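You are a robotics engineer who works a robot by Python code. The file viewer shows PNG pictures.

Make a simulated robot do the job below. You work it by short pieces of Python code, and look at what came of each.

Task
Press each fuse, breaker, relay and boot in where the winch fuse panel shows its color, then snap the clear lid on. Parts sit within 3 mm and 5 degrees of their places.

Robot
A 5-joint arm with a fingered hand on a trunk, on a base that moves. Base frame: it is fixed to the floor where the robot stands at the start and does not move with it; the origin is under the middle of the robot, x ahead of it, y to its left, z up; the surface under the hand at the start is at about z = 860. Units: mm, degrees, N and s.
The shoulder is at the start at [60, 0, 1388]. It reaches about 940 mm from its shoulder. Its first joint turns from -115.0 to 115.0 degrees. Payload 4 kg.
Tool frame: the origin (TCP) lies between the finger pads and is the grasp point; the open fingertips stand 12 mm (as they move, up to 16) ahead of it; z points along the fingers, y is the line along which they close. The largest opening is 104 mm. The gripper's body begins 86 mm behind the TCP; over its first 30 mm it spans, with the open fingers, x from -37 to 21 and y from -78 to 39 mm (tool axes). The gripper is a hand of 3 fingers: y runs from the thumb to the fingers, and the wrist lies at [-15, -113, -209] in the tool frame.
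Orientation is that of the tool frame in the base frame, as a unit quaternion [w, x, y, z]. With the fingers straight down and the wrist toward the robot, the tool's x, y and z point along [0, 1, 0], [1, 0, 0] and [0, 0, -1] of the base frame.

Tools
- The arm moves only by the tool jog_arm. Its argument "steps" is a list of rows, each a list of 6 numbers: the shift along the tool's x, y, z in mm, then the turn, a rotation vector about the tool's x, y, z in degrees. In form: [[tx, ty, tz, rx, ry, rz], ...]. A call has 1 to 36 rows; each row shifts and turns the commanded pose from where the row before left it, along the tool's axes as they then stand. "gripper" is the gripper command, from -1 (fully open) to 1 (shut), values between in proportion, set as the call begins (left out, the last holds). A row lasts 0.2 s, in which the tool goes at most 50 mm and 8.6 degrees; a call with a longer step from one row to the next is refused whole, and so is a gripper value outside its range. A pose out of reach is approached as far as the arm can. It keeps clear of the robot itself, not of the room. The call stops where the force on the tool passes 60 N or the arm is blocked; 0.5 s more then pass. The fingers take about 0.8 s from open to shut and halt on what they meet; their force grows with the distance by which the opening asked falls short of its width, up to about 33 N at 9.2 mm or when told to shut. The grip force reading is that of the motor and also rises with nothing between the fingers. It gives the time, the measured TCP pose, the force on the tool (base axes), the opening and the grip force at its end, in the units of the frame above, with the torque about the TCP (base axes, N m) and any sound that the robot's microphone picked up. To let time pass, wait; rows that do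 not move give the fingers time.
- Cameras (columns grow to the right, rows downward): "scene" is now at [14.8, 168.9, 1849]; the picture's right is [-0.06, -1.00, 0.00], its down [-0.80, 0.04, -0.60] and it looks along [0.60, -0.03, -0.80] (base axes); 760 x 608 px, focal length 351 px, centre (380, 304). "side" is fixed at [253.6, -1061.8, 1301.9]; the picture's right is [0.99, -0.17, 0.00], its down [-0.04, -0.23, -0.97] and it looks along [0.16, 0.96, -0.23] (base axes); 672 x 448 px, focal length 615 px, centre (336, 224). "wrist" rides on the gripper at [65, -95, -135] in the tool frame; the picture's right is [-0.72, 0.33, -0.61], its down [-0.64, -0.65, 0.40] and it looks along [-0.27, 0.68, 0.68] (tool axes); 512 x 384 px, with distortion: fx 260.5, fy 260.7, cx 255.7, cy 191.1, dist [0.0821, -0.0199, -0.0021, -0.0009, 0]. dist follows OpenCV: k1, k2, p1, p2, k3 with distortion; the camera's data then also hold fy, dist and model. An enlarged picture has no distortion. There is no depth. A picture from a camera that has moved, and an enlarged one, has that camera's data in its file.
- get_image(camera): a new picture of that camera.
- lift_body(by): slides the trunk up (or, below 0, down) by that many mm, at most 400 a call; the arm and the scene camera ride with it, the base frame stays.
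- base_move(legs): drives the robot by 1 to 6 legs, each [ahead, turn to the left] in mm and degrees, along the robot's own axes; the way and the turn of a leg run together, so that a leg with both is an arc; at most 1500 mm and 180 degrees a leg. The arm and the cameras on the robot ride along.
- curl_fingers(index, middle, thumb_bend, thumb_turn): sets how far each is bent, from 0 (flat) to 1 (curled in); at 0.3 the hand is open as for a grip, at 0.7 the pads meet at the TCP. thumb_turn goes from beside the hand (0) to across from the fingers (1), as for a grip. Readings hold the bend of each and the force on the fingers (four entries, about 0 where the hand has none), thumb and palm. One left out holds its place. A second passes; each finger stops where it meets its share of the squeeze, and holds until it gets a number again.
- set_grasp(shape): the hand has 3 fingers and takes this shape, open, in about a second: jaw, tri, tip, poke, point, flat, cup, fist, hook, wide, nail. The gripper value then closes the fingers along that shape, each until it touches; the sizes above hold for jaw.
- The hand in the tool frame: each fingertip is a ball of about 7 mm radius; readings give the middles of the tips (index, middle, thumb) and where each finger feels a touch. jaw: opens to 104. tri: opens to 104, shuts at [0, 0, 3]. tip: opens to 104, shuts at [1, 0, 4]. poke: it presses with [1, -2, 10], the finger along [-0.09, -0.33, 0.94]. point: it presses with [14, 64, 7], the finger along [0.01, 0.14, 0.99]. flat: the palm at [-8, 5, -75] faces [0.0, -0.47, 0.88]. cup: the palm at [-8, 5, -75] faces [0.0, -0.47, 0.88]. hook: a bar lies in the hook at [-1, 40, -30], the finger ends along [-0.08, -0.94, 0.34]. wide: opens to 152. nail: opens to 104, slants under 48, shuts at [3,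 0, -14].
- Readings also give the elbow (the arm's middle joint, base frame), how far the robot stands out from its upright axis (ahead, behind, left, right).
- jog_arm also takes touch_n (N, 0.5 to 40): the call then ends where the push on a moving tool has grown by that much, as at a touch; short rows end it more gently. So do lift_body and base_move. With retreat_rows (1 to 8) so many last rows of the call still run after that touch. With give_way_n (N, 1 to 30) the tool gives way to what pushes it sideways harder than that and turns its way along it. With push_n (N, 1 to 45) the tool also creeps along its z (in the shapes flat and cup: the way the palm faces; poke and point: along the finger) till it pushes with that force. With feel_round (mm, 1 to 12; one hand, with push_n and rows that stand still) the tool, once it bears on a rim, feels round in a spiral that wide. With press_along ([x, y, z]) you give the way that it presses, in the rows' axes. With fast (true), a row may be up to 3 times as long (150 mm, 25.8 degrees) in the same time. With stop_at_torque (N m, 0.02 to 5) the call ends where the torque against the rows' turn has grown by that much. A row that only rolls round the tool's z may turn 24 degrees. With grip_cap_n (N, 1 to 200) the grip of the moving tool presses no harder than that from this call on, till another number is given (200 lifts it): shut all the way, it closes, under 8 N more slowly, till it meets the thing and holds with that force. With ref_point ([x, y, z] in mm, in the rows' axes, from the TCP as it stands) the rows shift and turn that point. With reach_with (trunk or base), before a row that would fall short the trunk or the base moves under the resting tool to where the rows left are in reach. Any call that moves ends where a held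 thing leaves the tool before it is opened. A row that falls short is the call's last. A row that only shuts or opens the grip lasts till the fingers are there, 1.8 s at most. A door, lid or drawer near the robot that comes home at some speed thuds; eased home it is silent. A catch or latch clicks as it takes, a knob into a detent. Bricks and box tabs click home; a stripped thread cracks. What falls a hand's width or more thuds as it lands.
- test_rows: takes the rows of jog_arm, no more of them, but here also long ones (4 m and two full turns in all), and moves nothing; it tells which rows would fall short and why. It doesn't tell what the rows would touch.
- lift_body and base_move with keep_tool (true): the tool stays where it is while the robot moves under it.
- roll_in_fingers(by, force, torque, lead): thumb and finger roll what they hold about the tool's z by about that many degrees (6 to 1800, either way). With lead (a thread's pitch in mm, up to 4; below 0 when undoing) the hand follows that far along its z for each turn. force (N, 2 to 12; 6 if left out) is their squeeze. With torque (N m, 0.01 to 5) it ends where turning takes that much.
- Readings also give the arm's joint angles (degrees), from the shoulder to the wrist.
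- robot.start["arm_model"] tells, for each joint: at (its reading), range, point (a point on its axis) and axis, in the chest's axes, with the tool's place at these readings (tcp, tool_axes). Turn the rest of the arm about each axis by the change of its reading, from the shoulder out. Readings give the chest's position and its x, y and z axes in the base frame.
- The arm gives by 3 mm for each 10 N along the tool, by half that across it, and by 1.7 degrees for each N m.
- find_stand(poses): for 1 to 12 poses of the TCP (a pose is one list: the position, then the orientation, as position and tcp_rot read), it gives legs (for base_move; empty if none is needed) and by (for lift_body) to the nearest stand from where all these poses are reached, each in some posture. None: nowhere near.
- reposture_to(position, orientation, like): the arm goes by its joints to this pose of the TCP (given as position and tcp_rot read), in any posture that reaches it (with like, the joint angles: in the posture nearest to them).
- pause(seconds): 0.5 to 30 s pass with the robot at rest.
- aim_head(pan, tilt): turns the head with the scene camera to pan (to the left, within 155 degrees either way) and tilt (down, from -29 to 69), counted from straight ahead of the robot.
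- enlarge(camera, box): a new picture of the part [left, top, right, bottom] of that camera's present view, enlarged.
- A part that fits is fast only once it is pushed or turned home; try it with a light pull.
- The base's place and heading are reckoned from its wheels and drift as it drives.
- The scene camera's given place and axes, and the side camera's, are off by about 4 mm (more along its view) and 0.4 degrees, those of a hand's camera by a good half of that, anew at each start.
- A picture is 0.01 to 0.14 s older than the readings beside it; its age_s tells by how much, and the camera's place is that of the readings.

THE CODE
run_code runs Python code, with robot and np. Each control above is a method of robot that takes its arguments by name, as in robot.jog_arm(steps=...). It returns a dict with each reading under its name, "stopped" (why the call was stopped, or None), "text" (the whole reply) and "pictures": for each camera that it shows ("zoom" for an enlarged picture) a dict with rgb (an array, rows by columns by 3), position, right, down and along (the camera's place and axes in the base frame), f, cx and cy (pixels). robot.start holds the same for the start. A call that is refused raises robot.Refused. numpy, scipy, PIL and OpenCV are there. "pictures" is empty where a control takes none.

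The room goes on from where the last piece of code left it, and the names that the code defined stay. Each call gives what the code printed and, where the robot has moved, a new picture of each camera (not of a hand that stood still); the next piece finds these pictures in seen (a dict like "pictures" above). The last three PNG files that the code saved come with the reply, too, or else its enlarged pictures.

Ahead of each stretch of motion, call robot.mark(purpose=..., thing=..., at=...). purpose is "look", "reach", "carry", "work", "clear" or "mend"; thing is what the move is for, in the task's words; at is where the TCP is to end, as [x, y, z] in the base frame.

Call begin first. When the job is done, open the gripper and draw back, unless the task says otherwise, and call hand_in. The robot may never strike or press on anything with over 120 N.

Request:
begin()

```text
The code runs in /workdir/runs/start0.
t: 0.0
position: [333.5, 19.1, 954.2]
tcp_rot: [-0.003, 0.705, 0.709, 0.002]
wrist_force: [0.6, -0.9, 0.3]
torque: [0.0, 0.01, -0.01]
gripper_width: 103.8
finger_force: 0.1
shape: jaw
bend: [0.3, 0.3, 0.3, 0.97]
finger forces: [0.0, 0.0, 0.1, 0.0, 0.0, 0.0]
fingertips: [[6.4, 57.8, 2.9], [-11.1, 58.7, 3.9], [1.0, -59.3, 2.0]]
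joint angles: [-0.7, 68.7, 0.0, 145.6, 0.0, -71.3, 0.6]
elbow: [388.5, 2.2, 1475.1]
trunk travel left (down, up): [-901.0, 89.0]
robot x, y, heading: [-0.1, -1.6, -0.0]
stands out: [460.0, 286.0, 326.0, 326.0]
chest position: [-0.4, 0.1, 1387.6]
chest axes: [[1.0, 0.0, 0.0], [0.0, 1.0, -0.0001], [0.0, 0.0001, 1.0]]
head pan, tilt: [-3.2, 53.0]
at 0 s; pictures: scene, wrist, side
```

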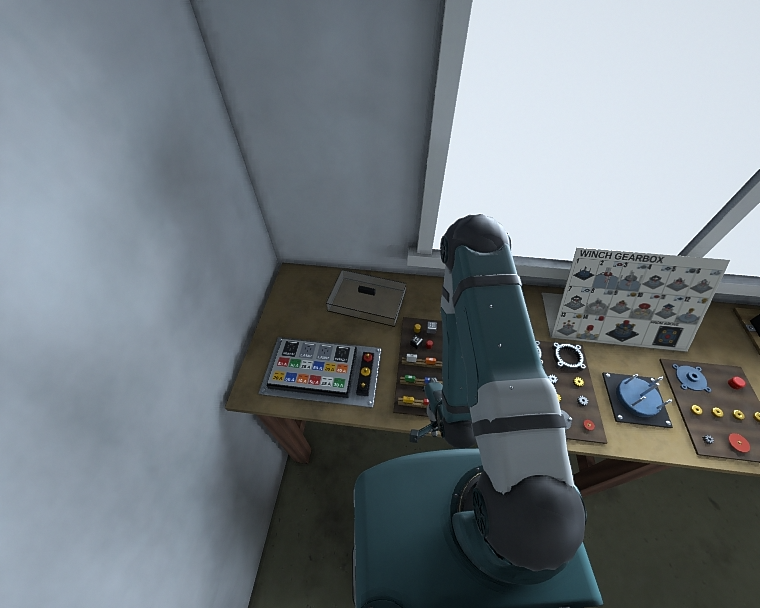

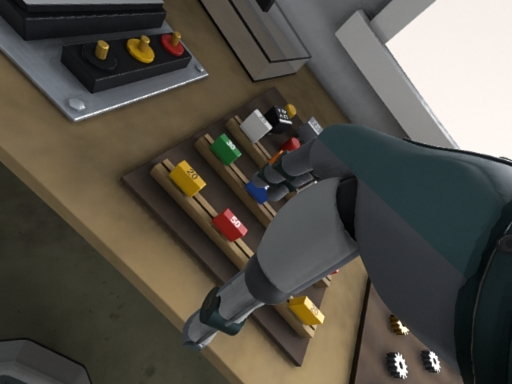

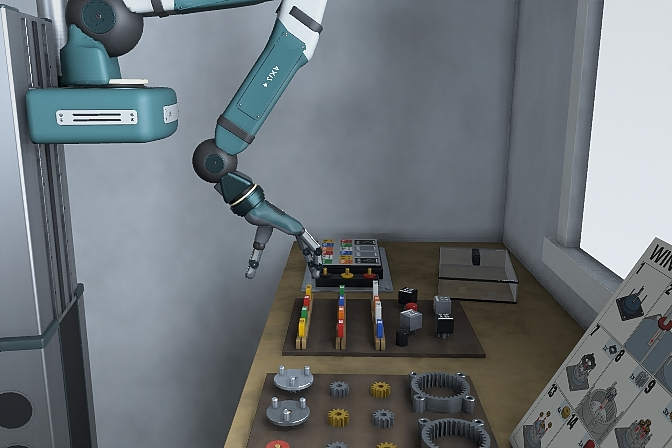

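```python
import json
print({k:v for k,v in robot.start.items() if k not in ('pictures','text')})
for c,p in robot.start['pictures'].items():
    print(c,{k:v for k,v in p.items() if k!='rgb'})
a=robot.enlarge(camera='scene',box=[255,320,395,420])
b=robot.enlarge(camera='scene',box=[375,305,475,425])
c=robot.enlarge(camera='side',box=[270,225,530,365])
print(a['text'])
for r in (a,b,c):
    p=r['pictures']['zoom'];print({k:v for k,v in p.items() if k!='rgb'},p['rgb'].shape)
```

```text
{'stopped': None, 't': 0.0, 'position': [333.5, 19.1, 954.2], 'tcp_rot': [-0.003, 0.705, 0.709, 0.002], 'wrist_force': [0.6, -0.9, 0.3], 'torque': [0.0, 0.01, -0.01], 'gripper_width': 103.8, 'finger_force': 0.1, 'shape': 'jaw', 'bend': [0.3, 0.3, 0.3, 0.97], 'finger forces': [0.0, 0.0, 0.1, 0.0, 0.0, 0.0], 'fingertips': [[6.4, 57.8, 2.9], [-11.1, 58.7, 3.9], [1.0, -59.3, 2.0]], 'joint angles': [-0.7, 68.7, 0.0, 145.6, 0.0, -71.3, 0.6], 'elbow': [388.5, 2.2, 1475.1], 'trunk travel left (down, up)': [-901.0, 89.0], 'robot x, y, heading': [-0.1, -1.6, -0.0], 'stands out': [460.0, 286.0, 326.0, 326.0], 'chest position': [-0.4, 0.1, 1387.6], 'chest axes': [[1.0, 0.0, 0.0], [0.0, 1.0, -0.0001], [0.0, 0.0001, 1.0]], 'head pan, tilt': [-3.2, 53.0], 'arm_model': {'at': [-0.74, 68.71, 0.0, 145.56, 0.0, -71.26, 0.61], 'range': [[-112.0, 112.0], [-18.0, 155.0], [0.0, 0.0], [2.0, 147.0], [0.0, 0.0], [-115.0, 115.0], [-172.0, 172.0]], 'point': [[60.0, -0.1, -99.9], [60.0, -0.1, 0.1], [154.8, 1.1, 37.0], [389.7, 4.1, 88.5], [356.7, 3.7, -26.3], [220.9, 2.0, -225.6], [263.1, 2.5, -281.6]], 'axis': [[0.0, 0.0001, -1.0], [-0.0129, 0.9999, 0.0001], [0.0, 0.0, 0.0], [-0.0129, 0.9999, 0.0001], [0.0, 0.0, 0.0], [-0.0129, 0.9999, 0.0001], [0.6017, 0.0078, -0.7987]], 'slides': [False, False, False, False, False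, False, False], 'tcp': [334.3, 18.9, -434.8], 'tool_axes': [[-0.0044, 1.0, 0.0065], [1.0, 0.0044, -0.0001], [-0.0001, 0.0065, -1.0]]}}
scene {'position': array([  14.8,  168.9, 1849. ]), 'right': array([-5.530e-02, -9.985e-01,  1.000e-04]), 'down': array([-0.7976,  0.0441, -0.6016]), 'along': array([ 0.6007, -0.0333, -0.7988]), 'f': 351.0, 'cx': 380.0, 'cy': 304.0, 'age_s': 0.034}
wrist {'position': array([ 239.4,   82.1, 1088.3]), 'right': array([ 0.3302, -0.7213,  0.6088]), 'down': array([-0.6491, -0.6418, -0.4084]), 'along': array([ 0.6853, -0.2603, -0.6802]), 'f': 260.5, 'cx': 255.7, 'cy': 191.1, 'fy': 260.7, 'dist': array([ 0.0821, -0.0199, -0.0021, -0.0009,  0.    ]), 'model': 'radial', 'age_s': 0.031}
side {'position': array([  253.6, -1061.8,  1301.9]), 'right': array([ 0.9861, -0.1663,  0.    ]), 'down': array([-0.0386, -0.2289, -0.9727]), 'along': array([ 0.1618,  0.9591, -0.2322]), 'f': 615.4, 'cx': 336.0, 'cy': 224.0, 'age_s': 0.111}
5.43 times; it has an f, cx and cy of its own
{'position': array([  14.8,  168.9, 1849. ]), 'right': array([-5.530e-02, -9.985e-01,  1.000e-04]), 'down': array([-0.7976,  0.0441, -0.6016]), 'along': array([ 0.6007, -0.0333, -0.7988]), 'f': 1905.6, 'cx': 678.6, 'cy': -54.3, 'age_s': 0.034} (608, 760, 3)
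{'position': array([  14.8,  168.9, 1849. ]), 'right': array([-5.530e-02, -9.985e-01,  1.000e-04]), 'down': array([-0.7976,  0.0441, -0.6016]), 'along': array([ 0.6007, -0.0333, -0.7988]), 'f': 1778.6, 'cx': 152.0, 'cy': -5.1, 'age_s': 0.034} (608, 760, 3)
{'position': array([  253.6, -1061.8,  1301.9]), 'right': array([ 0.9861, -0.1663,  0.    ]), 'down': array([-0.0386, -0.2289, -0.9727]), 'along': array([ 0.1618,  0.9591, -0.2322]), 'f': 1590.7, 'cx': 170.6, 'cy': 40.5, 'age_s': 0.111} (448, 672, 3)
at 0 s; pictures: 002_zoom.png, 003_zoom.png, 004_zoom.png
```

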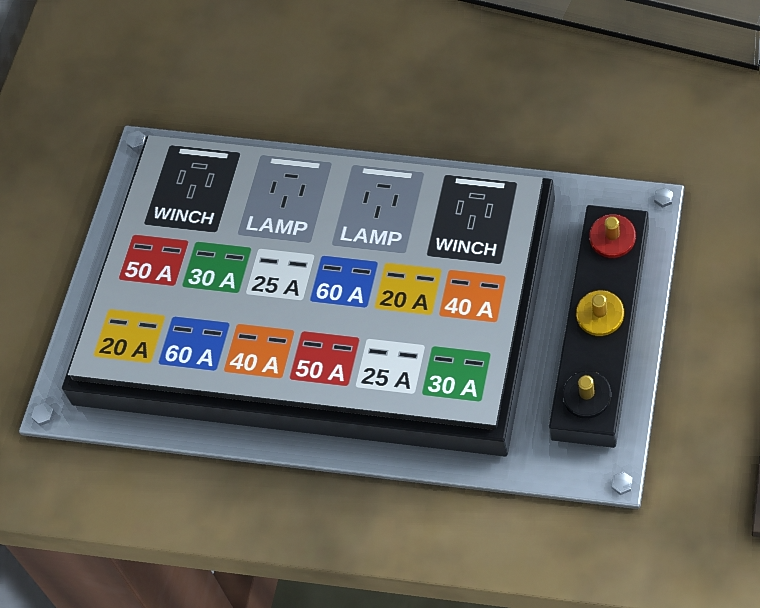

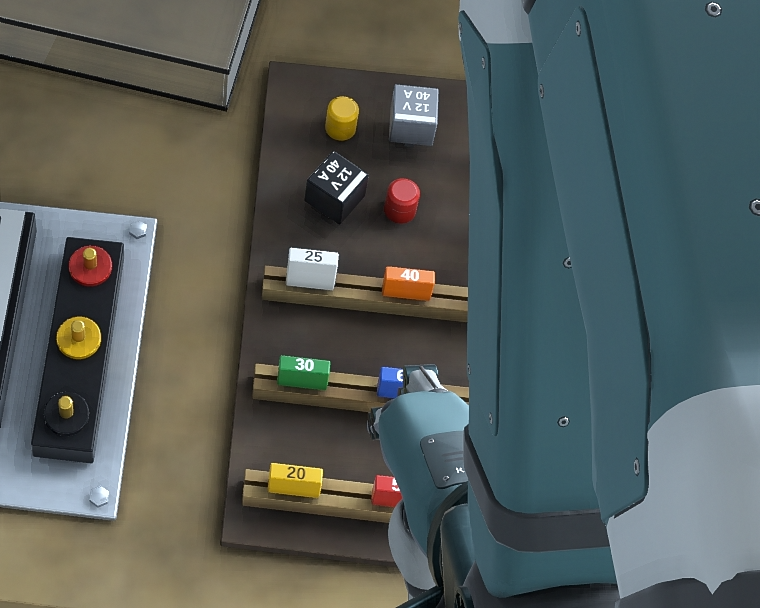

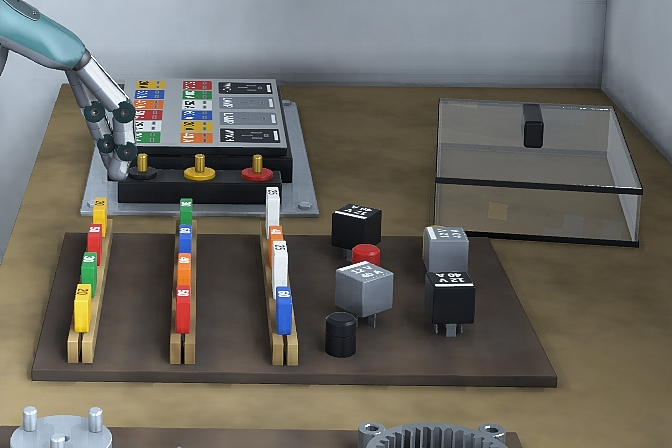

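```python
import time, os, pickle
print(os.getcwd(), os.listdir('.'))
from PIL import Image
import cv2
from scipy.spatial.transform import Rotation as Rot
from scipy.optimize import least_squares
np.set_printoptions(precision=2,suppress=True,linewidth=160)
Z={}
def zoom(cam,box,name=None):
    p=robot.enlarge(camera=cam,box=[float(x) for x in box])['pictures']['zoom']
    if name: Z[name]=p
    return p
Z['sc_panel0']=a['pictures']['zoom'];Z['sc_tray0']=b['pictures']['zoom'];Z['side0']=c['pictures']['zoom']
zoom('side',[385,275,497,350],'side_rel0')
zoom('side',[285,275,397,350],'side_fuse0')
zoom('side',[295,228,407,303],'side_panel0')
def ray(p,u,v):
    x=(u-p['cx'])/p['f'];y=(v-p['cy'])/p.get('fy',p['f'])
    if 'dist' in p:
        K=np.array([[p['f'],0,p['cx']],[0,p['fy'],p['cy']],[0,0,1]])
        x,y=cv2.undistortPoints(np.array([[[u,v]]],float),K,np.array(p['dist'])).ravel()
    d=np.array(p['along'])+x*np.array(p['right'])+y*np.array(p['down'])
    return np.array(p['position'],float),d/np.linalg.norm(d)
def onz(p,u,v,z):
    o,d=ray(p,u,v);return o+d*(z-o[2])/d[2]
sc=robot.start['pictures']['scene']
for uv,z in [((225,407),860),((280,262),860),((760,470),860),((290,460),0),((245,608),0),((310,462),0),((580,495),0)]:
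    print(uv,onz(sc,*uv,z))
```

```text
/workdir/runs/start0 ['now.json', '.link', '.new', '.mark', '.shown', 'printed.txt', 'pics']
(225, 407) [411.33 595.35 860.  ]
(280, 262) [983.46 503.49 860.  ]
(760, 470) [ 164.19 -829.44  860.  ]
(290, 460) [466.37 589.14   0.  ]
(245, 608) [-81.62 713.75   0.  ]
(310, 462) [451.62 489.88   0.  ]
(580, 495) [ 236.74 -780.55    0.  ]
at 0 s; pictures: 005_zoom.png, 006_zoom.png, 007_zoom.png
```

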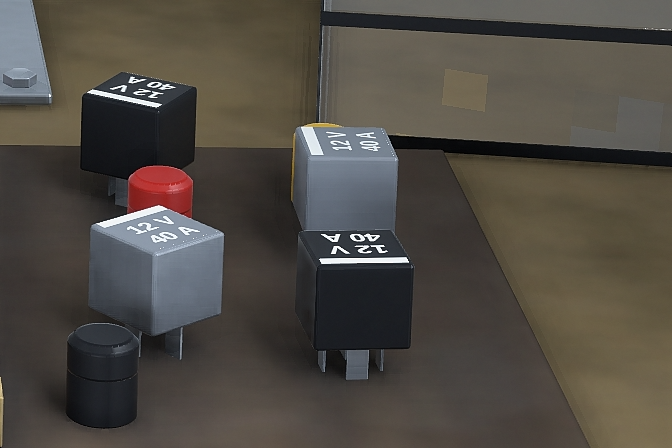

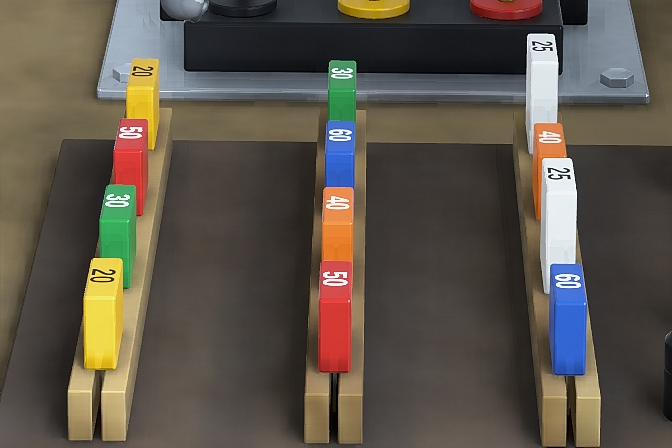

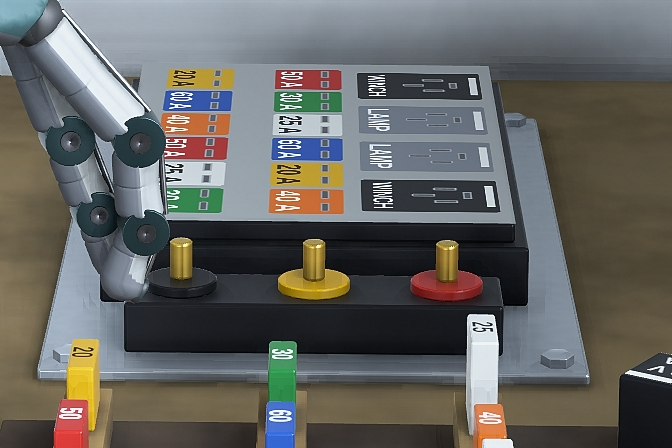

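```python
zoom('wrist',[40,0,240,150],'w0_studs')
zoom('wrist',[140,120,300,260],'w0_fuses')
zoom('wrist',[205,80,335,178],'w0_rel')
for k in ('w0_studs','w0_fuses','w0_rel'):
    print({kk:v for kk,v in Z[k].items() if kk!='rgb'},Z[k]['rgb'].shape)
print(os.listdir('pics'))
```

```text
{'position': array([ 239.4,   82.1, 1088.3]), 'right': array([ 0.33, -0.72,  0.61]), 'down': array([-0.65, -0.64, -0.41]), 'along': array([ 0.69, -0.26, -0.68]), 'f': 691.4, 'cx': 549.1, 'cy': 487.1, 'age_s': 0.031} (384, 512, 3)
{'position': array([ 239.4,   82.1, 1088.3]), 'right': array([ 0.33, -0.72,  0.61]), 'down': array([-0.65, -0.64, -0.41]), 'along': array([ 0.69, -0.26, -0.68]), 'f': 720.3, 'cx': 352.2, 'cy': 194.5, 'age_s': 0.031} (384, 512, 3)
{'position': array([ 239.4,   82.1, 1088.3]), 'right': array([ 0.33, -0.72,  0.61]), 'down': array([-0.65, -0.64, -0.41]), 'along': array([ 0.69, -0.26, -0.68]), 'f': 1031.6, 'cx': 199.9, 'cy': 433.9, 'age_s': 0.031} (384, 512, 3)
['001_scene.png', '007_zoom.json', '004_zoom.png', '008_zoom.png', '000_scene.png', '003_zoom.json', '005_zoom.png', '002_zoom.json', '000_wrist.json', '000_scene.json', '001_wrist.json', '007_zoom.png', '001_side.png', '001_side.json', '010_zoom.json', '001_wrist.png', '008_zoom.json', '009_zoom.png', '000_wrist.png', '006_zoom.json', '006_zoom.png', '004_zoom.json', '000_side.json', '010_zoom.png', '003_zoom.png', '009_zoom.json', '002_zoom.png', '005_zoom.json', '001_scene.json', '000_side.png']
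at 0 s; pictures: 008_zoom.png, 009_zoom.png, 010_zoom.png
```

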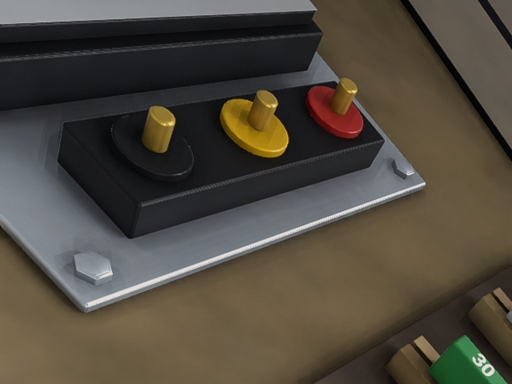

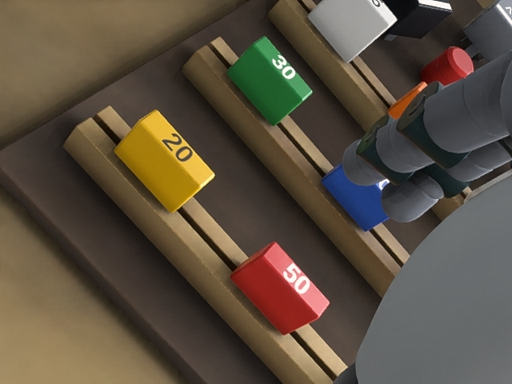

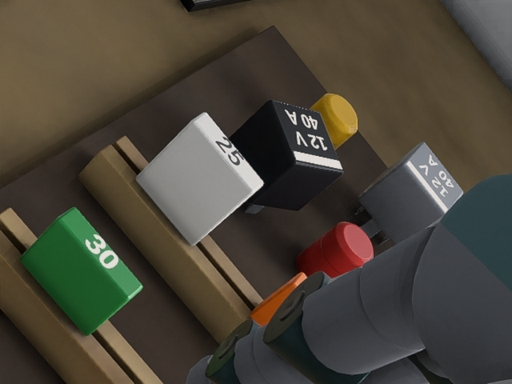

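```python
zoom('scene',[305,250,432,345],'sc_lid0')
zoom('scene',[220,390,480,608],'sc_leg0')
zoom('wrist',[0,260,166,384],'w0_base')
```

```text
at 0 s; pictures: 011_zoom.png, 012_zoom.png, 013_zoom.png
```

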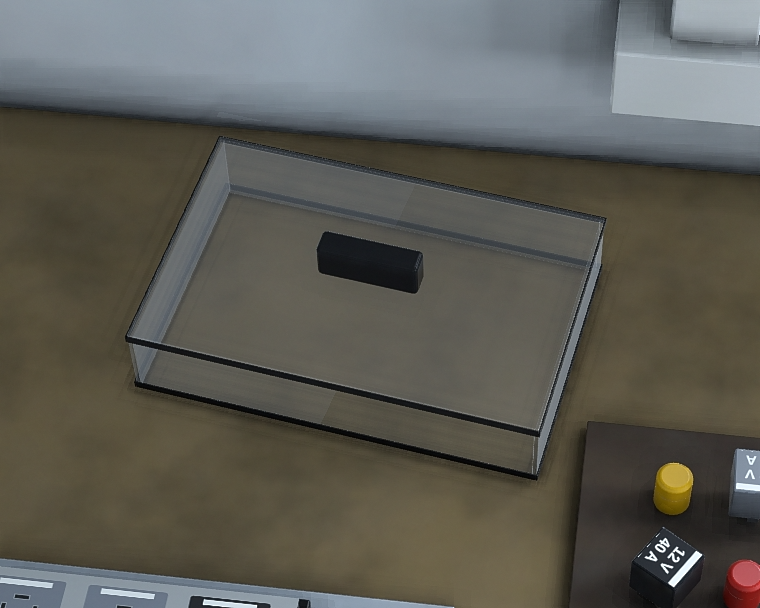

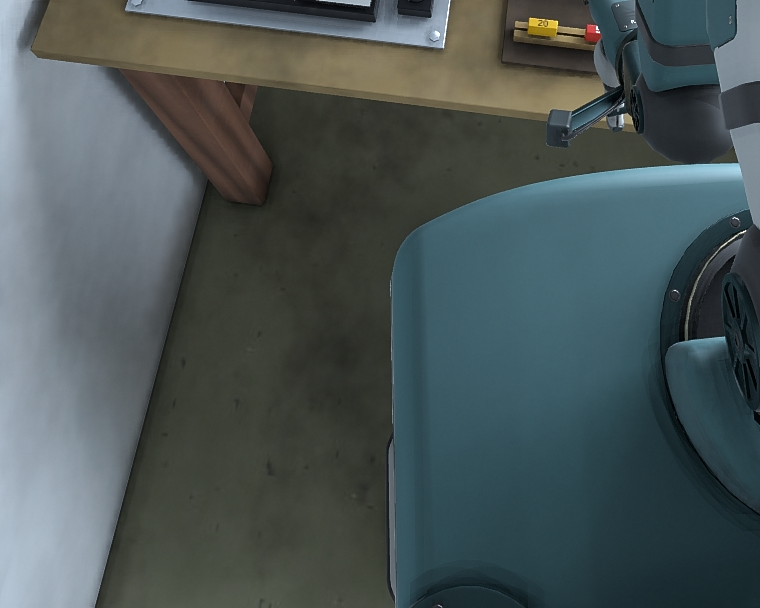

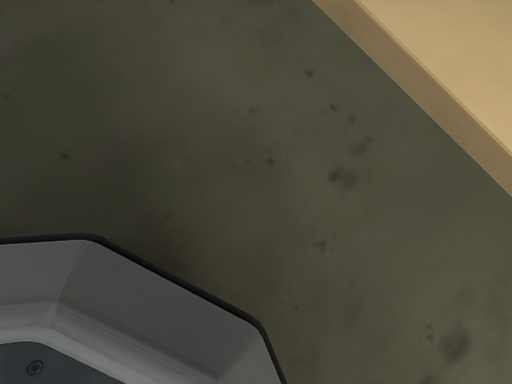

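```python
def proj(p,X):
    X=np.atleast_2d(np.array(X,float))-np.array(p['position'])
    x=X@np.array(p['right']);y=X@np.array(p['down']);z=X@np.array(p['along'])
    x=x/z;y=y/z
    if 'dist' in p:
        k1,k2,p1,p2,k3=p['dist'];r2=x*x+y*y;s=1+k1*r2+k2*r2*r2+k3*r2**3
        x,y=x*s+2*p1*x*y+p2*(r2+2*x*x),y*s+p1*(r2+2*y*y)+2*p2*x*y
    return np.c_[p['cx']+p['f']*x,p['cy']+p.get('fy',p['f'])*y]
def tri(*obs):
    A=np.zeros((3,3));b_=np.zeros(3);rs=[ray(Z[k] if isinstance(k,str) else k,u,v) for k,u,v in obs]
    for o,d in rs:
        M=np.eye(3)-np.outer(d,d);A+=M;b_+=M@o
    X=np.linalg.solve(A,b_)
    return X,np.array([np.linalg.norm(np.cross(X-o,d)) for o,d in rs])
print('base',[onz(Z['w0_base'],u,v,z)[:2] for z in (100,200) for u,v in [(0,237),(90,233),(262,322),(287,384)]])
print('plate NR',tri(('sc_panel0',640,505),('side_panel0',38,377),('w0_studs',85,306)))
print('plate FR',tri(('sc_panel0',684,185),('side_panel0',590,378),('w0_studs',425,183)))
print('plate FL',tri(('sc_panel0',125,126),('side_panel0',538,119)))
print('stud blk',tri(('sc_panel0',586,380),('side_panel0',181,241),('w0_studs',162,115)))
print('stud yel',tri(('sc_panel0',599,299),('side_panel0',313,242),('w0_studs',267,97)))
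print('stud red',tri(('sc_panel0',612,221),('side_panel0',446,243),('w0_studs',348,85)))
print('face FR',tri(('sc_panel0',543,177),('side_panel0',514,222)))
print('face FL',tri(('sc_panel0',147,136),('side_panel0',490,66)))
print('face NL',tri(('sc_panel0',71,376),('side_panel0',142,63)))
print('fuse20',tri(('sc_tray0',297,472),('side_fuse0',144,68),('w0_fuses',184,142)))
print('fuse30',tri(('sc_tray0',305,364),('side_fuse0',342,70),('w0_fuses',287,64)))
print('brk25',tri(('sc_tray0',314,256),('side_fuse0',542,43),('w0_rel',232,147)))
print('tray FL',tri(('sc_tray0',270,62),('side_rel0',443,151),('w0_rel',273,26)))
print('tray NL',tri(('sc_tray0',222,543),('side_fuse0',63,140),('w0_fuses',0,150)))
print('lid',tri(('sc_lid0',539,432),('side0',436,180)),tri(('sc_lid0',605,218),('side0',642,190)),tri(('sc_lid0',127,338),('side0',440,99)),tri(('sc_lid0',220,138),('side0',613,106)),tri(('sc_lid0',537,477),('side0',434,234)))
print('leg',[onz(Z['sc_leg0'],u,v,0) for u,v in [(225,200),(263,205),(273,168),(207,180),(95,608)]])
```

```text
base [array([258.58, 129.48]), array([286.87,  78.96]), array([288.95, -84.24]), array([ 259.98, -134.27]), array([256.64, 124.68]), array([282.07,  79.28]), array([283.94, -67.41]), array([ 257.9 , -112.37])]
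plate NR (array([386.5 , 170.62, 860.87]), array([2.01, 0.76, 2.23]))
plate FR (array([579.59, 136.4 , 860.8 ]), array([2.16, 0.54, 2.2 ]))
plate FL (array([642.43, 470.76, 859.54]), array([1.48, 1.48]))
stud blk (array([441.36, 196.02, 899.65]), array([1.8 , 0.45, 2.09]))
stud yel (array([488.61, 187.76, 899.54]), array([1.75, 0.22, 1.89]))
stud red (array([536.19, 179.17, 899.24]), array([2.05, 0.08, 2.03]))
face FR (array([570.64, 216.11, 894.28]), array([0.23, 0.23]))
face FL (array([614.61, 447.38, 891.3 ]), array([1.38, 1.38]))
face NL (array([464.67, 470.79, 893.17]), array([1.56, 1.56]))
fuse20 (array([390.72,  69.71, 905.2 ]), array([1.94, 0.16, 1.97]))
fuse30 (array([454.56,  58.32, 904.62]), array([1.93, 0.11, 1.9 ]))
brk25 (array([518.72,  46.87, 914.09]), array([2.09, 0.23, 2.03]))
tray FL (array([693.83,  53.27, 864.21]), array([1.74, 0.74, 1.7 ]))
tray NL (array([368.15, 111.19, 867.23]), array([1.82, 0.73, 2.31]))
lid (array([660.73,  83.86, 903.45]), array([1.32, 1.32])) (array([810.06,  32.88, 904.13]), array([1.73, 1.73])) (array([740.3 , 310.73, 902.95]), array([0.46, 0.46])) (array([889.15, 259.78, 903.63]), array([0.01, 0.01])) (array([660.84,  83.41, 858.45]), array([1.43, 1.43]))
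leg [array([457.17, 566.61,   0.  ]), array([445.18, 499.03,   0.  ]), array([506.62, 485.28,   0.  ]), array([492.6 , 601.78,   0.  ]), array([-82.23, 702.55,   0.  ])]
at 0 s; pictures: none, as the robot has not moved
```

```python
p=zoom('scene',[255,320,381,421],'sc_panel6')
zoom('scene',[300,320,426,421],'sc_panel6b')
zoom('scene',[385,305,448,355],'sc_rel6')
PSI=np.radians(-10.1)
def Rz(a): c,s=np.cos(a),np.sin(a);return np.array([[c,-s,0],[s,c,0],[0,0,1.]])
RT=Rz(PSI)
def T2W(X): return np.array(X,float)@RT.T
def W2T(X): return np.array(X,float)@RT
def rectify(p,u0,u1,v0,v1,z,s=4,f=T2W):
    # image: rows = u descending, cols = v descending
    us=u1-(np.arange(int((u1-u0)*s))+.5)/s;vs=v1-(np.arange(int((v1-v0)*s))+.5)/s
    U,V=np.meshgrid(us,vs,indexing='ij')
    q=proj(p,f(np.c_[U.ravel(),V.ravel(),np.full(U.size,z)])).reshape(U.shape+(2,)).astype(np.float32)
    return cv2.remap(p['rgb'],q[...,0]-.5,q[...,1]-.5,cv2.INTER_CUBIC)
def save(img,name): Image.fromarray(img).save(name)
im=rectify(Z['sc_panel6'],340,560,230,600,893,4)
save(im,'rect.png')
im2=rectify(Z['sc_rel6'],540,700,20,180,903,5)
save(im2,'rect2.png')
print(im.shape)
```

```text
(880, 1480, 3)
at 0 s; pictures: rect.png, rect2.png
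```

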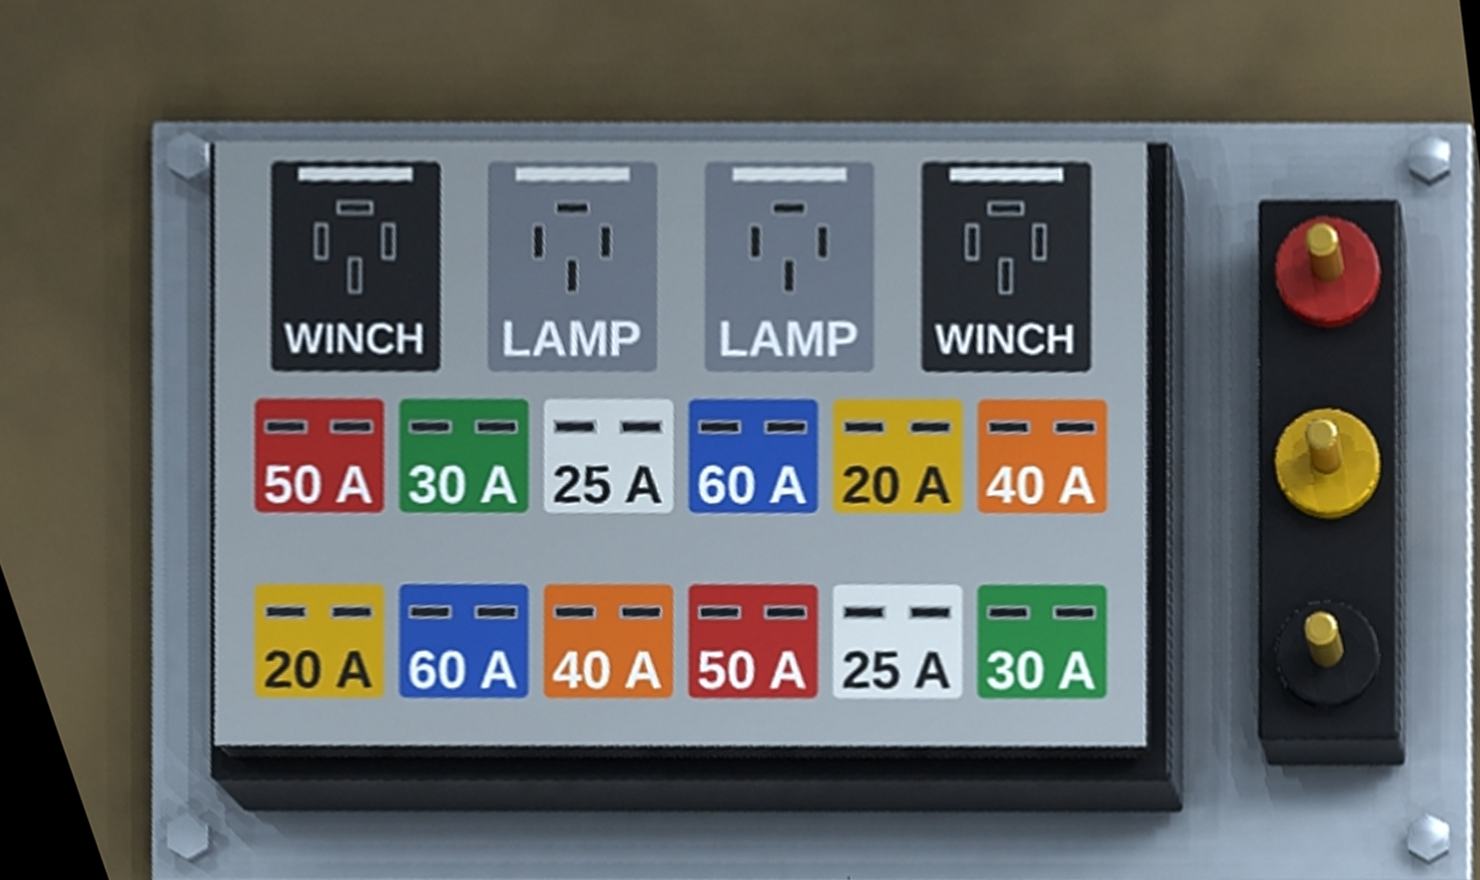

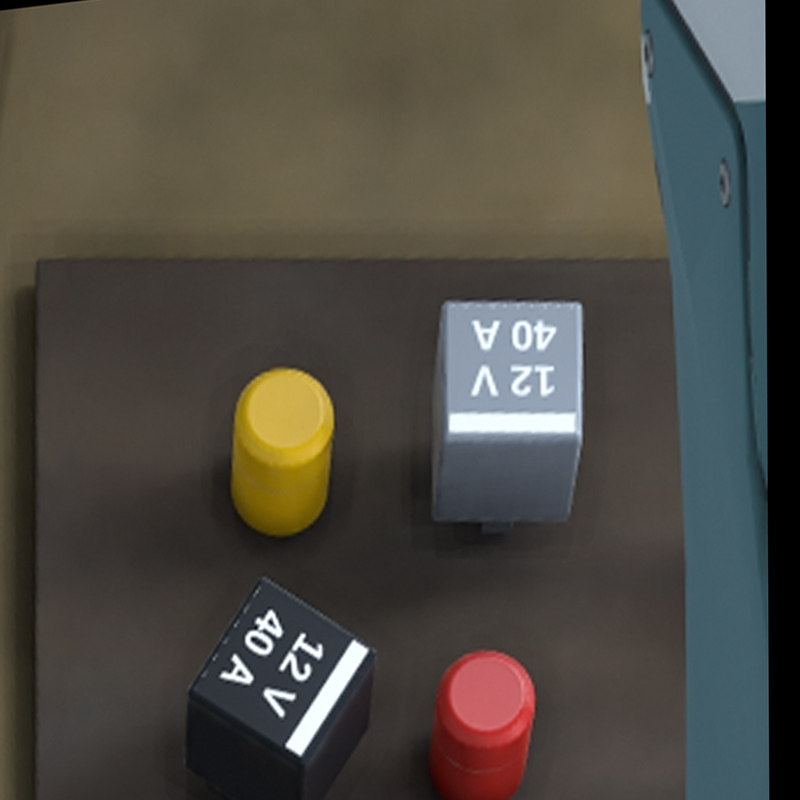

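```python
lib=r'''
import numpy as np, cv2
from scipy.spatial.transform import Rotation as Rot
from scipy.optimize import least_squares, brentq
rad=np.radians; deg=np.degrees
def Rx(a): c,s=np.cos(a),np.sin(a);return np.array([[1.,0,0],[0,c,-s],[0,s,c]])
def Ry(a): c,s=np.cos(a),np.sin(a);return np.array([[c,0,s],[0,1.,0],[-s,0,c]])
R0=np.array([[0,1.,0],[1,0,0],[0,0,-1]])
WR=np.array([-15.,-113.5,-209.3]); AX=np.array([0,.6018,.7987])
def q2R(q): return Rot.from_quat([q[1],q[2],q[3],q[0]]).as_matrix()
def R2q(R): q=Rot.from_matrix(R).as_quat();return [float(q[3]),float(q[0]),float(q[1]),float(q[2])]
def toolR(yaw,lean,pitch=0): return Rz(rad(yaw))@R0@Rx(rad(pitch))@Ry(rad(lean))
def ypl(R):
    y=R[:,1]; yaw=np.arctan2(y[1],y[0]); pitch=-np.arcsin(y[2])
    M=(Rz(yaw)@R0@Rx(pitch)).T@R
    return deg(yaw),deg(np.arctan2(M[0,2],M[2,2])),deg(pitch)
def wrap(a): return (a+180)%360-180
def shoulder(r): return np.array(r['chest position'])+60*np.array(r['chest axes'][0])
def offman(P,R,S):
    W=P+R@WR; d=(W-S)[:2]; d=d/np.linalg.norm(d); a=R@AX
    return deg(np.arcsin(-d[1]*a[0]+d[0]*a[1]))
def solve_yaw(P,lean,pitch,S,y0):
    y=y0
    for i in range(30):
        f=offman(P,toolR(y,lean,pitch),S); g=(offman(P,toolR(y+.01,lean,pitch),S)-f)/.01
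        y-=np.clip(f/g,-15,15)
        if abs(f)<1e-6: break
    return y
def solve_lean(P,yaw,pitch,S,l0=0):
    l=l0
    for i in range(30):
        f=offman(P,toolR(yaw,l,pitch),S); g=(offman(P,toolR(yaw,l+.01,pitch),S)-f)/.01
        l-=np.clip(f/g,-10,10)
        if abs(f)<1e-6: break
    return l
def project(P,R,S):
    for i in range(4):
        f=offman(P,R,S); g=np.array([(offman(P,Rot.from_rotvec(e*1e-4).as_matrix()@R,S)-f)/1e-4 for e in np.eye(3)])
        R=Rot.from_rotvec(-f*g/(g@g)).as_matrix()@R
    return R
def rows_of(poses):
    out=[]
    for (P0,Ra),(P1,Rb) in zip(poses[:-1],poses[1:]):
        out.append([round(float(x),4) for x in np.r_[Ra.T@(P1-P0),deg(Rot.from_matrix(Ra.T@Rb).as_rotvec())]])
    return out
'''
exec(lib); open('lib1.py','w').write(lib)
ST=dict(robot.start); LOG=[]
def pose(r=None):
    r=r or ST; return np.array(r['position'],float),q2R(r['tcp_rot'])
P,R=pose(); S=shoulder(ST)
print(ypl(R),offman(P,R,S),S)
AM=robot.start['arm_model']
def fk(q):
    p=np.array(AM['tcp'],float);R=np.array(AM['tool_axes']).T
    for i in (6,5,3,1,0):
        M=Rot.from_rotvec(np.array(AM['axis'][i])/np.linalg.norm(AM['axis'][i])*rad(q[i]-AM['at'][i])).as_matrix();c=np.array(AM['point'][i])
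        p=c+M@(p-c);R=M@R
    return p,R
# check the manifold with rows that only test
for tgt,lean in [(P+[60,100,0],0),(P+[100,40,-10],12)]:
    y=solve_yaw(tgt,lean,0,S,0);Rg=toolR(y,lean)
    print(y,robot.test_rows(steps=rows_of([(P,R),(tgt,Rg)]))['text'])
for e in (1,2,4,8):
    print(e,robot.test_rows(steps=rows_of([(P,R),(P+[50,0,0],Rz(rad(e))@R)]))['text'])
print(rectify(Z['side_rel0'],540,680,-60,170,903,4).shape)
save(rectify(Z['side_rel0'],540,680,-60,170,903,4),'rect.png')
```

```text
(np.float64(0.3244446255013942), np.float64(0.4054280459599039), np.float64(0.0798927923982796)) 0.11660164841938862 [  59.6    0.1 1387.6]
17.190488413544895 every row is in reach
fingertips at the last pose, as now bent (base frame): [[448.0, 142.0, 951.0], [454.0, 126.0, 950.0], [338.0, 102.0, 952.0]]
-10.382667550373178 every row is in reach
fingertips at the last pose, as now bent (base frame): [[493.0, 55.0, 942.0], [491.0, 38.0, 938.0], [376.0, 70.0, 942.0]]
1 every row is in reach
fingertips at the last pose, as now bent (base frame): [[442.0, 26.0, 951.0], [444.0, 9.0, 950.0], [325.0, 18.0, 952.0]]
2 every row is in reach
fingertips at the last pose, as now bent (base frame): [[442.0, 27.0, 951.0], [444.0, 10.0, 950.0], [325.0, 17.0, 952.0]]
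4 would fall short: row 1 (row 1: the arm can't take that pose from this posture; short by 30.0 mm and 3.0 degrees; no clear posture reaches the last pose from here; with reach_with the robot looks for a place from which the rows are in reach)
fingertips at the last pose, as now bent (base frame): [[442.0, 29.0, 951.0], [444.0, 12.0, 950.0], [326.0, 15.0, 952.0]]
8 would fall short: row 1 (row 1: joint 3 at its end (1 is at the shoulder); short by 40.0 mm and 7.0 degrees; no clear posture reaches the last pose from here; with reach_with the robot looks for a place from which the rows are in reach)
fingertips at the last pose, as now bent (base frame): [[441.0, 33.0, 951.0], [444.0, 17.0, 950.0], [326.0, 10.0, 952.0]]
(560, 920, 3)
at 0 s; pictures: scene, wrist, side, rect.png
```

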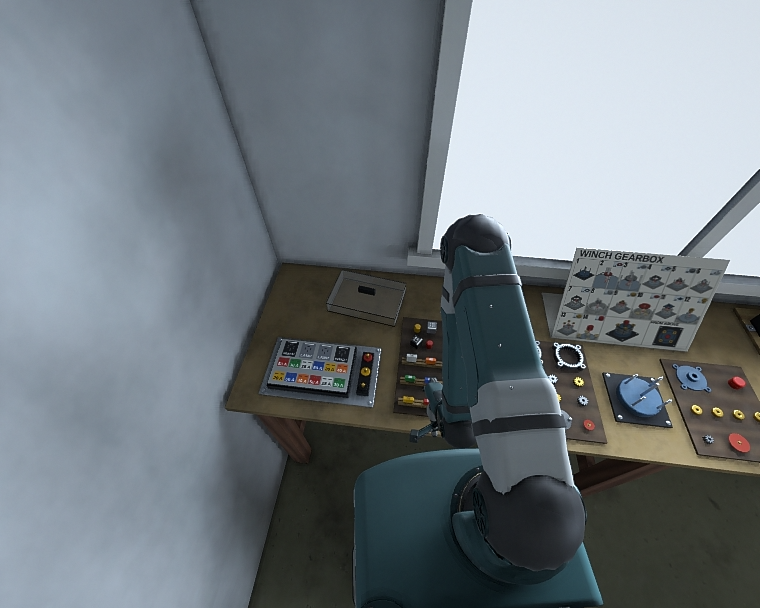

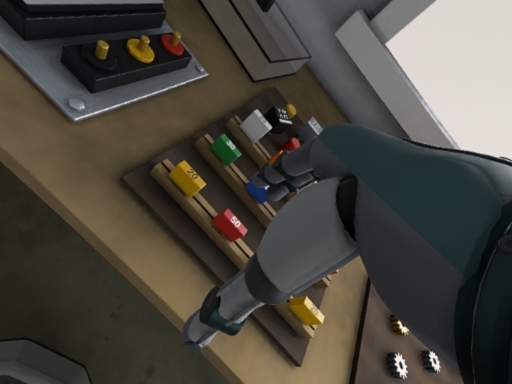

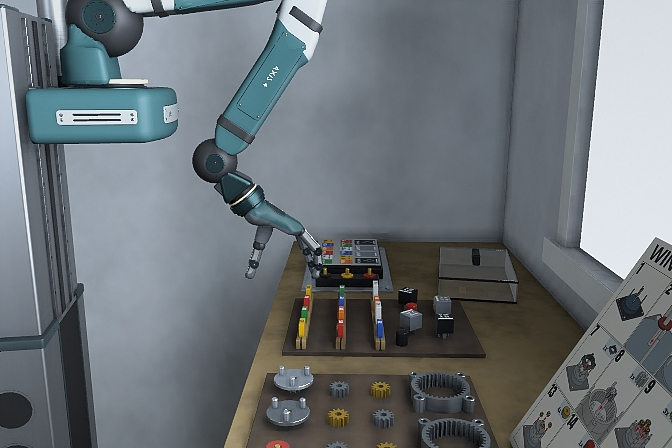

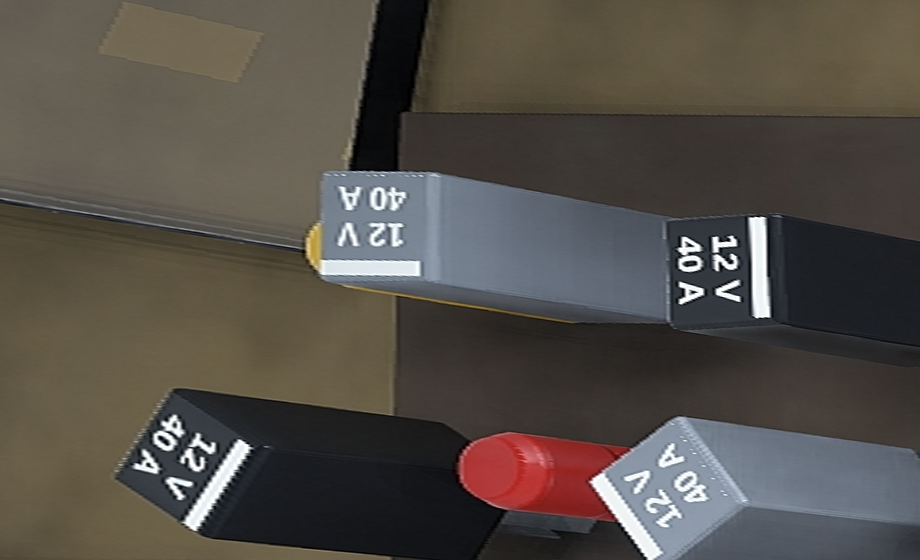

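```python
lib=r'''
def upd(r,show=True):
    global ST
    for k,v in r.items():
        if k not in('pictures',): ST[k]=v
    LOG.append({k:v for k,v in r.items() if k!='pictures'})
    if show: brief(r)
    return r
def brief(r):
    P,R=pose(r)
    extra=[l for l in r['text'].split('\n') if l.split(':')[0] not in KNOWN]
    print('t',r['t'],'P',P,'ypl',np.array(ypl(R)),'F',r['wrist_force'],'w',r['gripper_width'],'ff',r['finger_force'],'stop',r['stopped'],extra)
KNOWN={'t','position','tcp_rot','wrist_force','torque','gripper_width','finger_force','shape','bend','finger forces','fingertips','joint angles','elbow','trunk travel left (down, up)','robot x, y, heading','stands out','chest position','chest axes','head pan, tilt'}
def gw(w): return float(np.clip(1-2*w/104.,-1,1))
def curve(pts,rnd=25):
    # polyline with rounded corners, densely sampled
    pts=[np.array(p,float) for p in pts]; out=[pts[0]]
    for i in range(1,len(pts)-1):
        a,b,c=pts[i-1],pts[i],pts[i+1]; la,lc=np.linalg.norm(b-a),np.linalg.norm(c-b)
        if la<1e-6 or lc<1e-6: continue
        p0=b+(a-b)/la*min(rnd,la*.5); p1=b+(c-b)/lc*min(rnd,lc*.5)
        for t in np.linspace(0,1,12): out.append((1-t)**2*p0+2*t*(1-t)*b+t*t*p1)
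    out.append(pts[-1]); return np.array(out)
def plan(pts,lean=None,pitch=None,v=35,rnd=25,nmin=2,ospan=(0,1),w=6.):
    P,R=pose(); S=shoulder(ST); R=project(P,R,S); y0,l0,p0=ypl(R)
    lean=l0 if lean is None else lean; pitch=p0 if pitch is None else pitch
    C=curve([P]+list(pts),rnd); s=np.r_[0,np.cumsum(np.linalg.norm(np.diff(C,axis=0),axis=1))]+np.arange(len(C))*1e-9
    n=max(nmin,int(np.ceil(1.3*s[-1]/v)))
    while True:
        t=np.linspace(0,1,n+1); e=.4*t+.6*(3*t*t-2*t**3); poses=[(P,R)]; y=y0
        for ei in e[1:]:
            Pi=np.array([np.interp(ei*s[-1],s,C[:,k]) for k in range(3)])
            f=np.clip((ei-ospan[0])/(ospan[1]-ospan[0]),0,1); li=l0+f*(lean-l0); pi=p0+f*(pitch-p0)
            y=solve_yaw(Pi,li,pi,S,y); poses.append((Pi,toolR(y,li,pi)))
        rows=rows_of(poses)
        if max(np.linalg.norm(r[3:]) for r in rows)<=w and max(np.linalg.norm(r[:3]) for r in rows)<=48: return rows
        n+=1
def go(pts,lean=None,pitch=None,v=35,rnd=25,nmin=2,ospan=(0,1),tail=0,show=True,**kw):
    rows=plan(pts,lean,pitch,v,rnd,nmin,ospan)+[[0]*6]*tail
    return upd(robot.jog_arm(steps=rows,**kw),show)
def mark(purpose,thing,at): robot.mark(purpose=purpose,thing=thing,at=[round(float(x),1) for x in at])
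'''
exec(lib); open('lib2.py','w').write(lib)
F0=np.array([454.6,58.3,904.6])
tgt=F0+T2W([0,1.5,35]); S=shoulder(ST)
l=solve_lean(tgt,deg(PSI),0,S); print(l)
mark('reach','green 30 A fuse',F0+[0,0,-2.5])
r=go([tgt],lean=l,gripper=gw(30))
print(r['text'])
print(tgt)
```

```text
11.654788874627595
t 1.6 P [457.4  59.8 940.2] ypl [-10.1   11.64   0.13] F [-0.1, 0.5, -0.4] w 29.6 ff 0.1 stop None ["joints allow a turn about the tool's z of: [0.0, 0.0]"]
t: 1.6
position: [457.4, 59.8, 940.2]
tcp_rot: [-0.066, 0.763, 0.639, 0.077]
wrist_force: [-0.1, 0.5, -0.4]
torque: [0.0, 0.02, -0.02]
gripper_width: 29.6
finger_force: 0.1
shape: jaw
bend: [0.6, 0.59, 0.58, 1.0]
finger forces: [0.0, 0.1, 0.0, 0.0, 0.0, 0.0]
fingertips: [[6.0, 20.1, 4.5], [-11.4, 20.6, 4.1], [0.4, -22.6, 2.5]]
joint angles: [-4.9, 65.6, 0.0, 128.3, 0.0, -52.3, 19.0]
elbow: [384.2, 26.1, 1496.0]
joints allow a turn about the tool's z of: [0.0, 0.0]
trunk travel left (down, up): [-901.0, 89.0]
robot x, y, heading: [-0.1, -1.6, -0.0]
stands out: [513.0, 286.0, 326.0, 326.0]
chest position: [-0.5, 0.1, 1387.6]
chest axes: [[1.0, 0.0, 0.0], [0.0, 1.0, -0.0001], [0.0, 0.0001, 1.0]]
head pan, tilt: [-3.2, 53.0]
[454.86  59.78 939.6 ]
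at 2 s; pictures: scene, wrist, side
```

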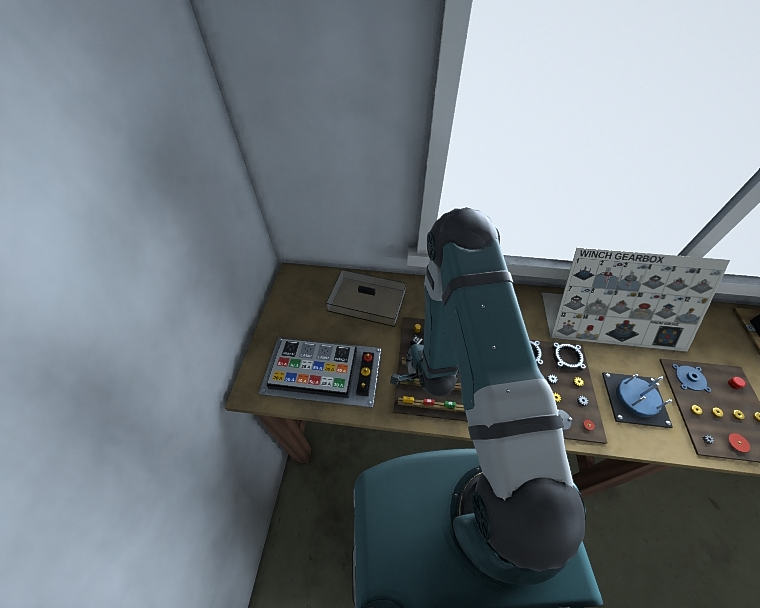

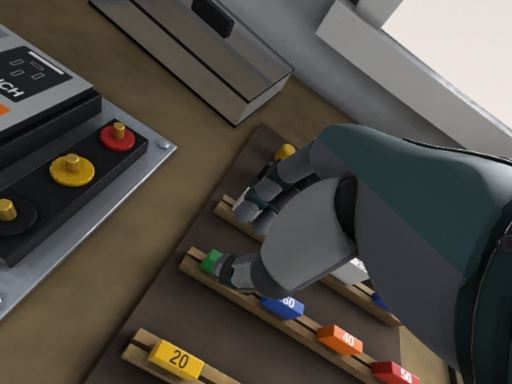

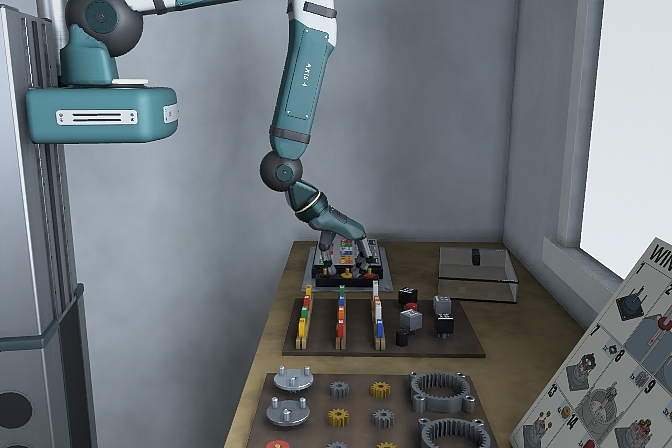

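```python
KNOWN.add("joints allow a turn about the tool's z of")
VIEW={}
def keep(name):
    VIEW[name]={'st':dict(ST),'wrist':seen['wrist'] if 'wrist' in seen else None}
keep('h1')
zoom('wrist',[165,170,305,275],'w1_a')
zoom('wrist',[0,70,200,220],'w1_studs')
zoom('side',[290,215,402,290],'side_h1')
print({k:v for k,v in seen['wrist'].items() if k!='rgb'})
P,R=pose();w=seen['wrist']
print(R.T@(w['position']-P),R.T@w['right'],R.T@w['down'],R.T@w['along'])
p,Rf=fk(ST['joint angles']);print(p+ST['chest position'],ypl(Rf))
```

```text
{'position': array([ 369.3,  110.7, 1084.7]), 'right': array([ 0.17, -0.87,  0.45]), 'down': array([-0.74, -0.42, -0.53]), 'along': array([ 0.65, -0.24, -0.72]), 'f': 260.5, 'cx': 255.7, 'cy': 191.1, 'fy': 260.7, 'dist': array([ 0.08, -0.02, -0.  , -0.  ,  0.  ]), 'model': 'radial', 'age_s': 0.044}
[  63.06  -95.99 -134.32] [-0.72  0.32 -0.61] [-0.64 -0.65  0.41] [-0.27  0.68  0.68]
[455.32  59.78 938.45] (np.float64(-10.17172959766), np.float64(11.673827907194601), np.float64(0.1432520513748263))
at 2 s; pictures: 026_zoom.png, 027_zoom.png, 028_zoom.png
```

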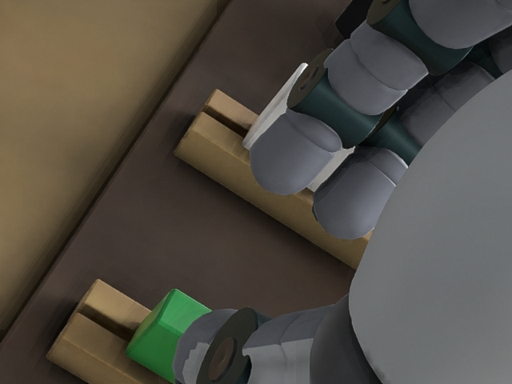

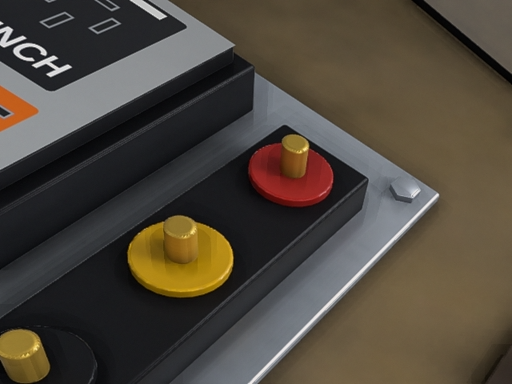

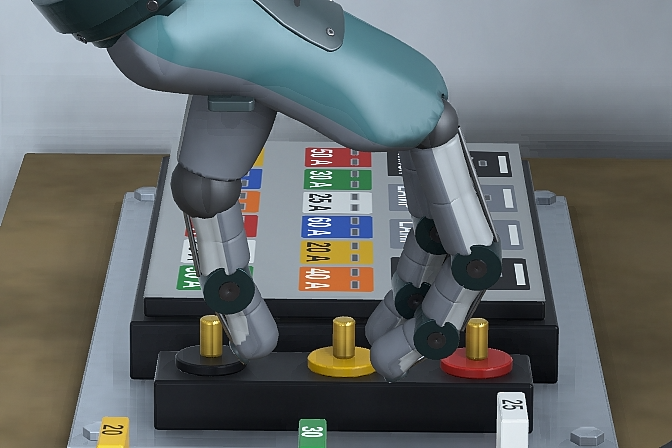

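```python
def camR(p): 
    M=np.c_[p['right'],p['down'],p['along']];U,_,Vt=np.linalg.svd(M);return U@Vt
def H(P,R): M=np.eye(4);M[:3,:3]=R;M[:3,3]=P;return M
def camH(p): return H(p['position'],camR(p))
w0=robot.start['pictures']['wrist'];w1=VIEW['h1']['wrist']
ST_now=dict(ST); ST=dict(robot.start)
rows=plan([tgt],lean=l); ST=ST_now
def rowsH(rows):
    M=np.eye(4)
    for r_ in rows: M=M@H(r_[:3],Rot.from_rotvec(rad(r_[3:])).as_matrix())
    return M
D=rowsH(rows)
Xn=H([65,-95,-135],camR({'right':np.array([-.72,.33,-.61]),'down':np.array([-.64,-.65,.40]),'along':np.array([-.27,.68,.68])}))
Dm=Xn@np.linalg.inv(camH(w0))@camH(w1)@np.linalg.inv(Xn)
E=np.linalg.inv(D)@Dm;print(E[:3,3],deg(Rot.from_matrix(E[:3,:3]).as_rotvec()))
for st,w in((robot.start,w0),(ST,w1)):
    for nm,T in (('read',H(*pose(st))),('fk',H(fk(st['joint angles'])[0]+st['chest position'],fk(st['joint angles'])[1]))):
        X=np.linalg.inv(T)@camH(w);print(nm,X[:3,3],deg(Rot.from_matrix(Xn[:3,:3].T@X[:3,:3]).as_rotvec()))
for i in range(3):
    g=robot.get_image(camera='wrist');print(g['pictures']['wrist']['position'],g.get('position'),g['pictures']['wrist']['age_s'])
print(tri(('w0_studs',267,97),('w1_studs',179,226)),tri(('w0_studs',348,85),('w1_studs',294,143)),tri(('w0_studs',162,115),('w1_studs',19,342)),tri(('w0_studs',425,183),('w1_studs',438,195)))
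```

```text
[-1.08  0.14 -0.42] [0.01 0.01 0.24]
read [  64.48  -93.93 -133.52] [0.2  0.26 0.1 ]
fk [  64.52  -94.11 -134.93] [0.21 0.13 0.03]
read [  63.06  -95.99 -134.32] [0.17 0.26 0.32]
fk [  63.74  -94.02 -135.93] [0.2  0.25 0.24]
[ 369.3  110.7 1084.7] None 0.044
[ 369.3  110.7 1084.7] None 0.044
[ 369.3  110.7 1084.7] None 0.044
(array([490.03, 189.58, 897.37]), array([0.78, 0.78])) (array([538.78, 181.29, 896.36]), array([0.74, 0.74])) (array([443.15, 198.57, 896.07]), array([0.74, 0.74])) (array([578.55, 137.37, 861.68]), array([1.08, 1.08]))
at 2 s; pictures: none, as the robot has not moved
```

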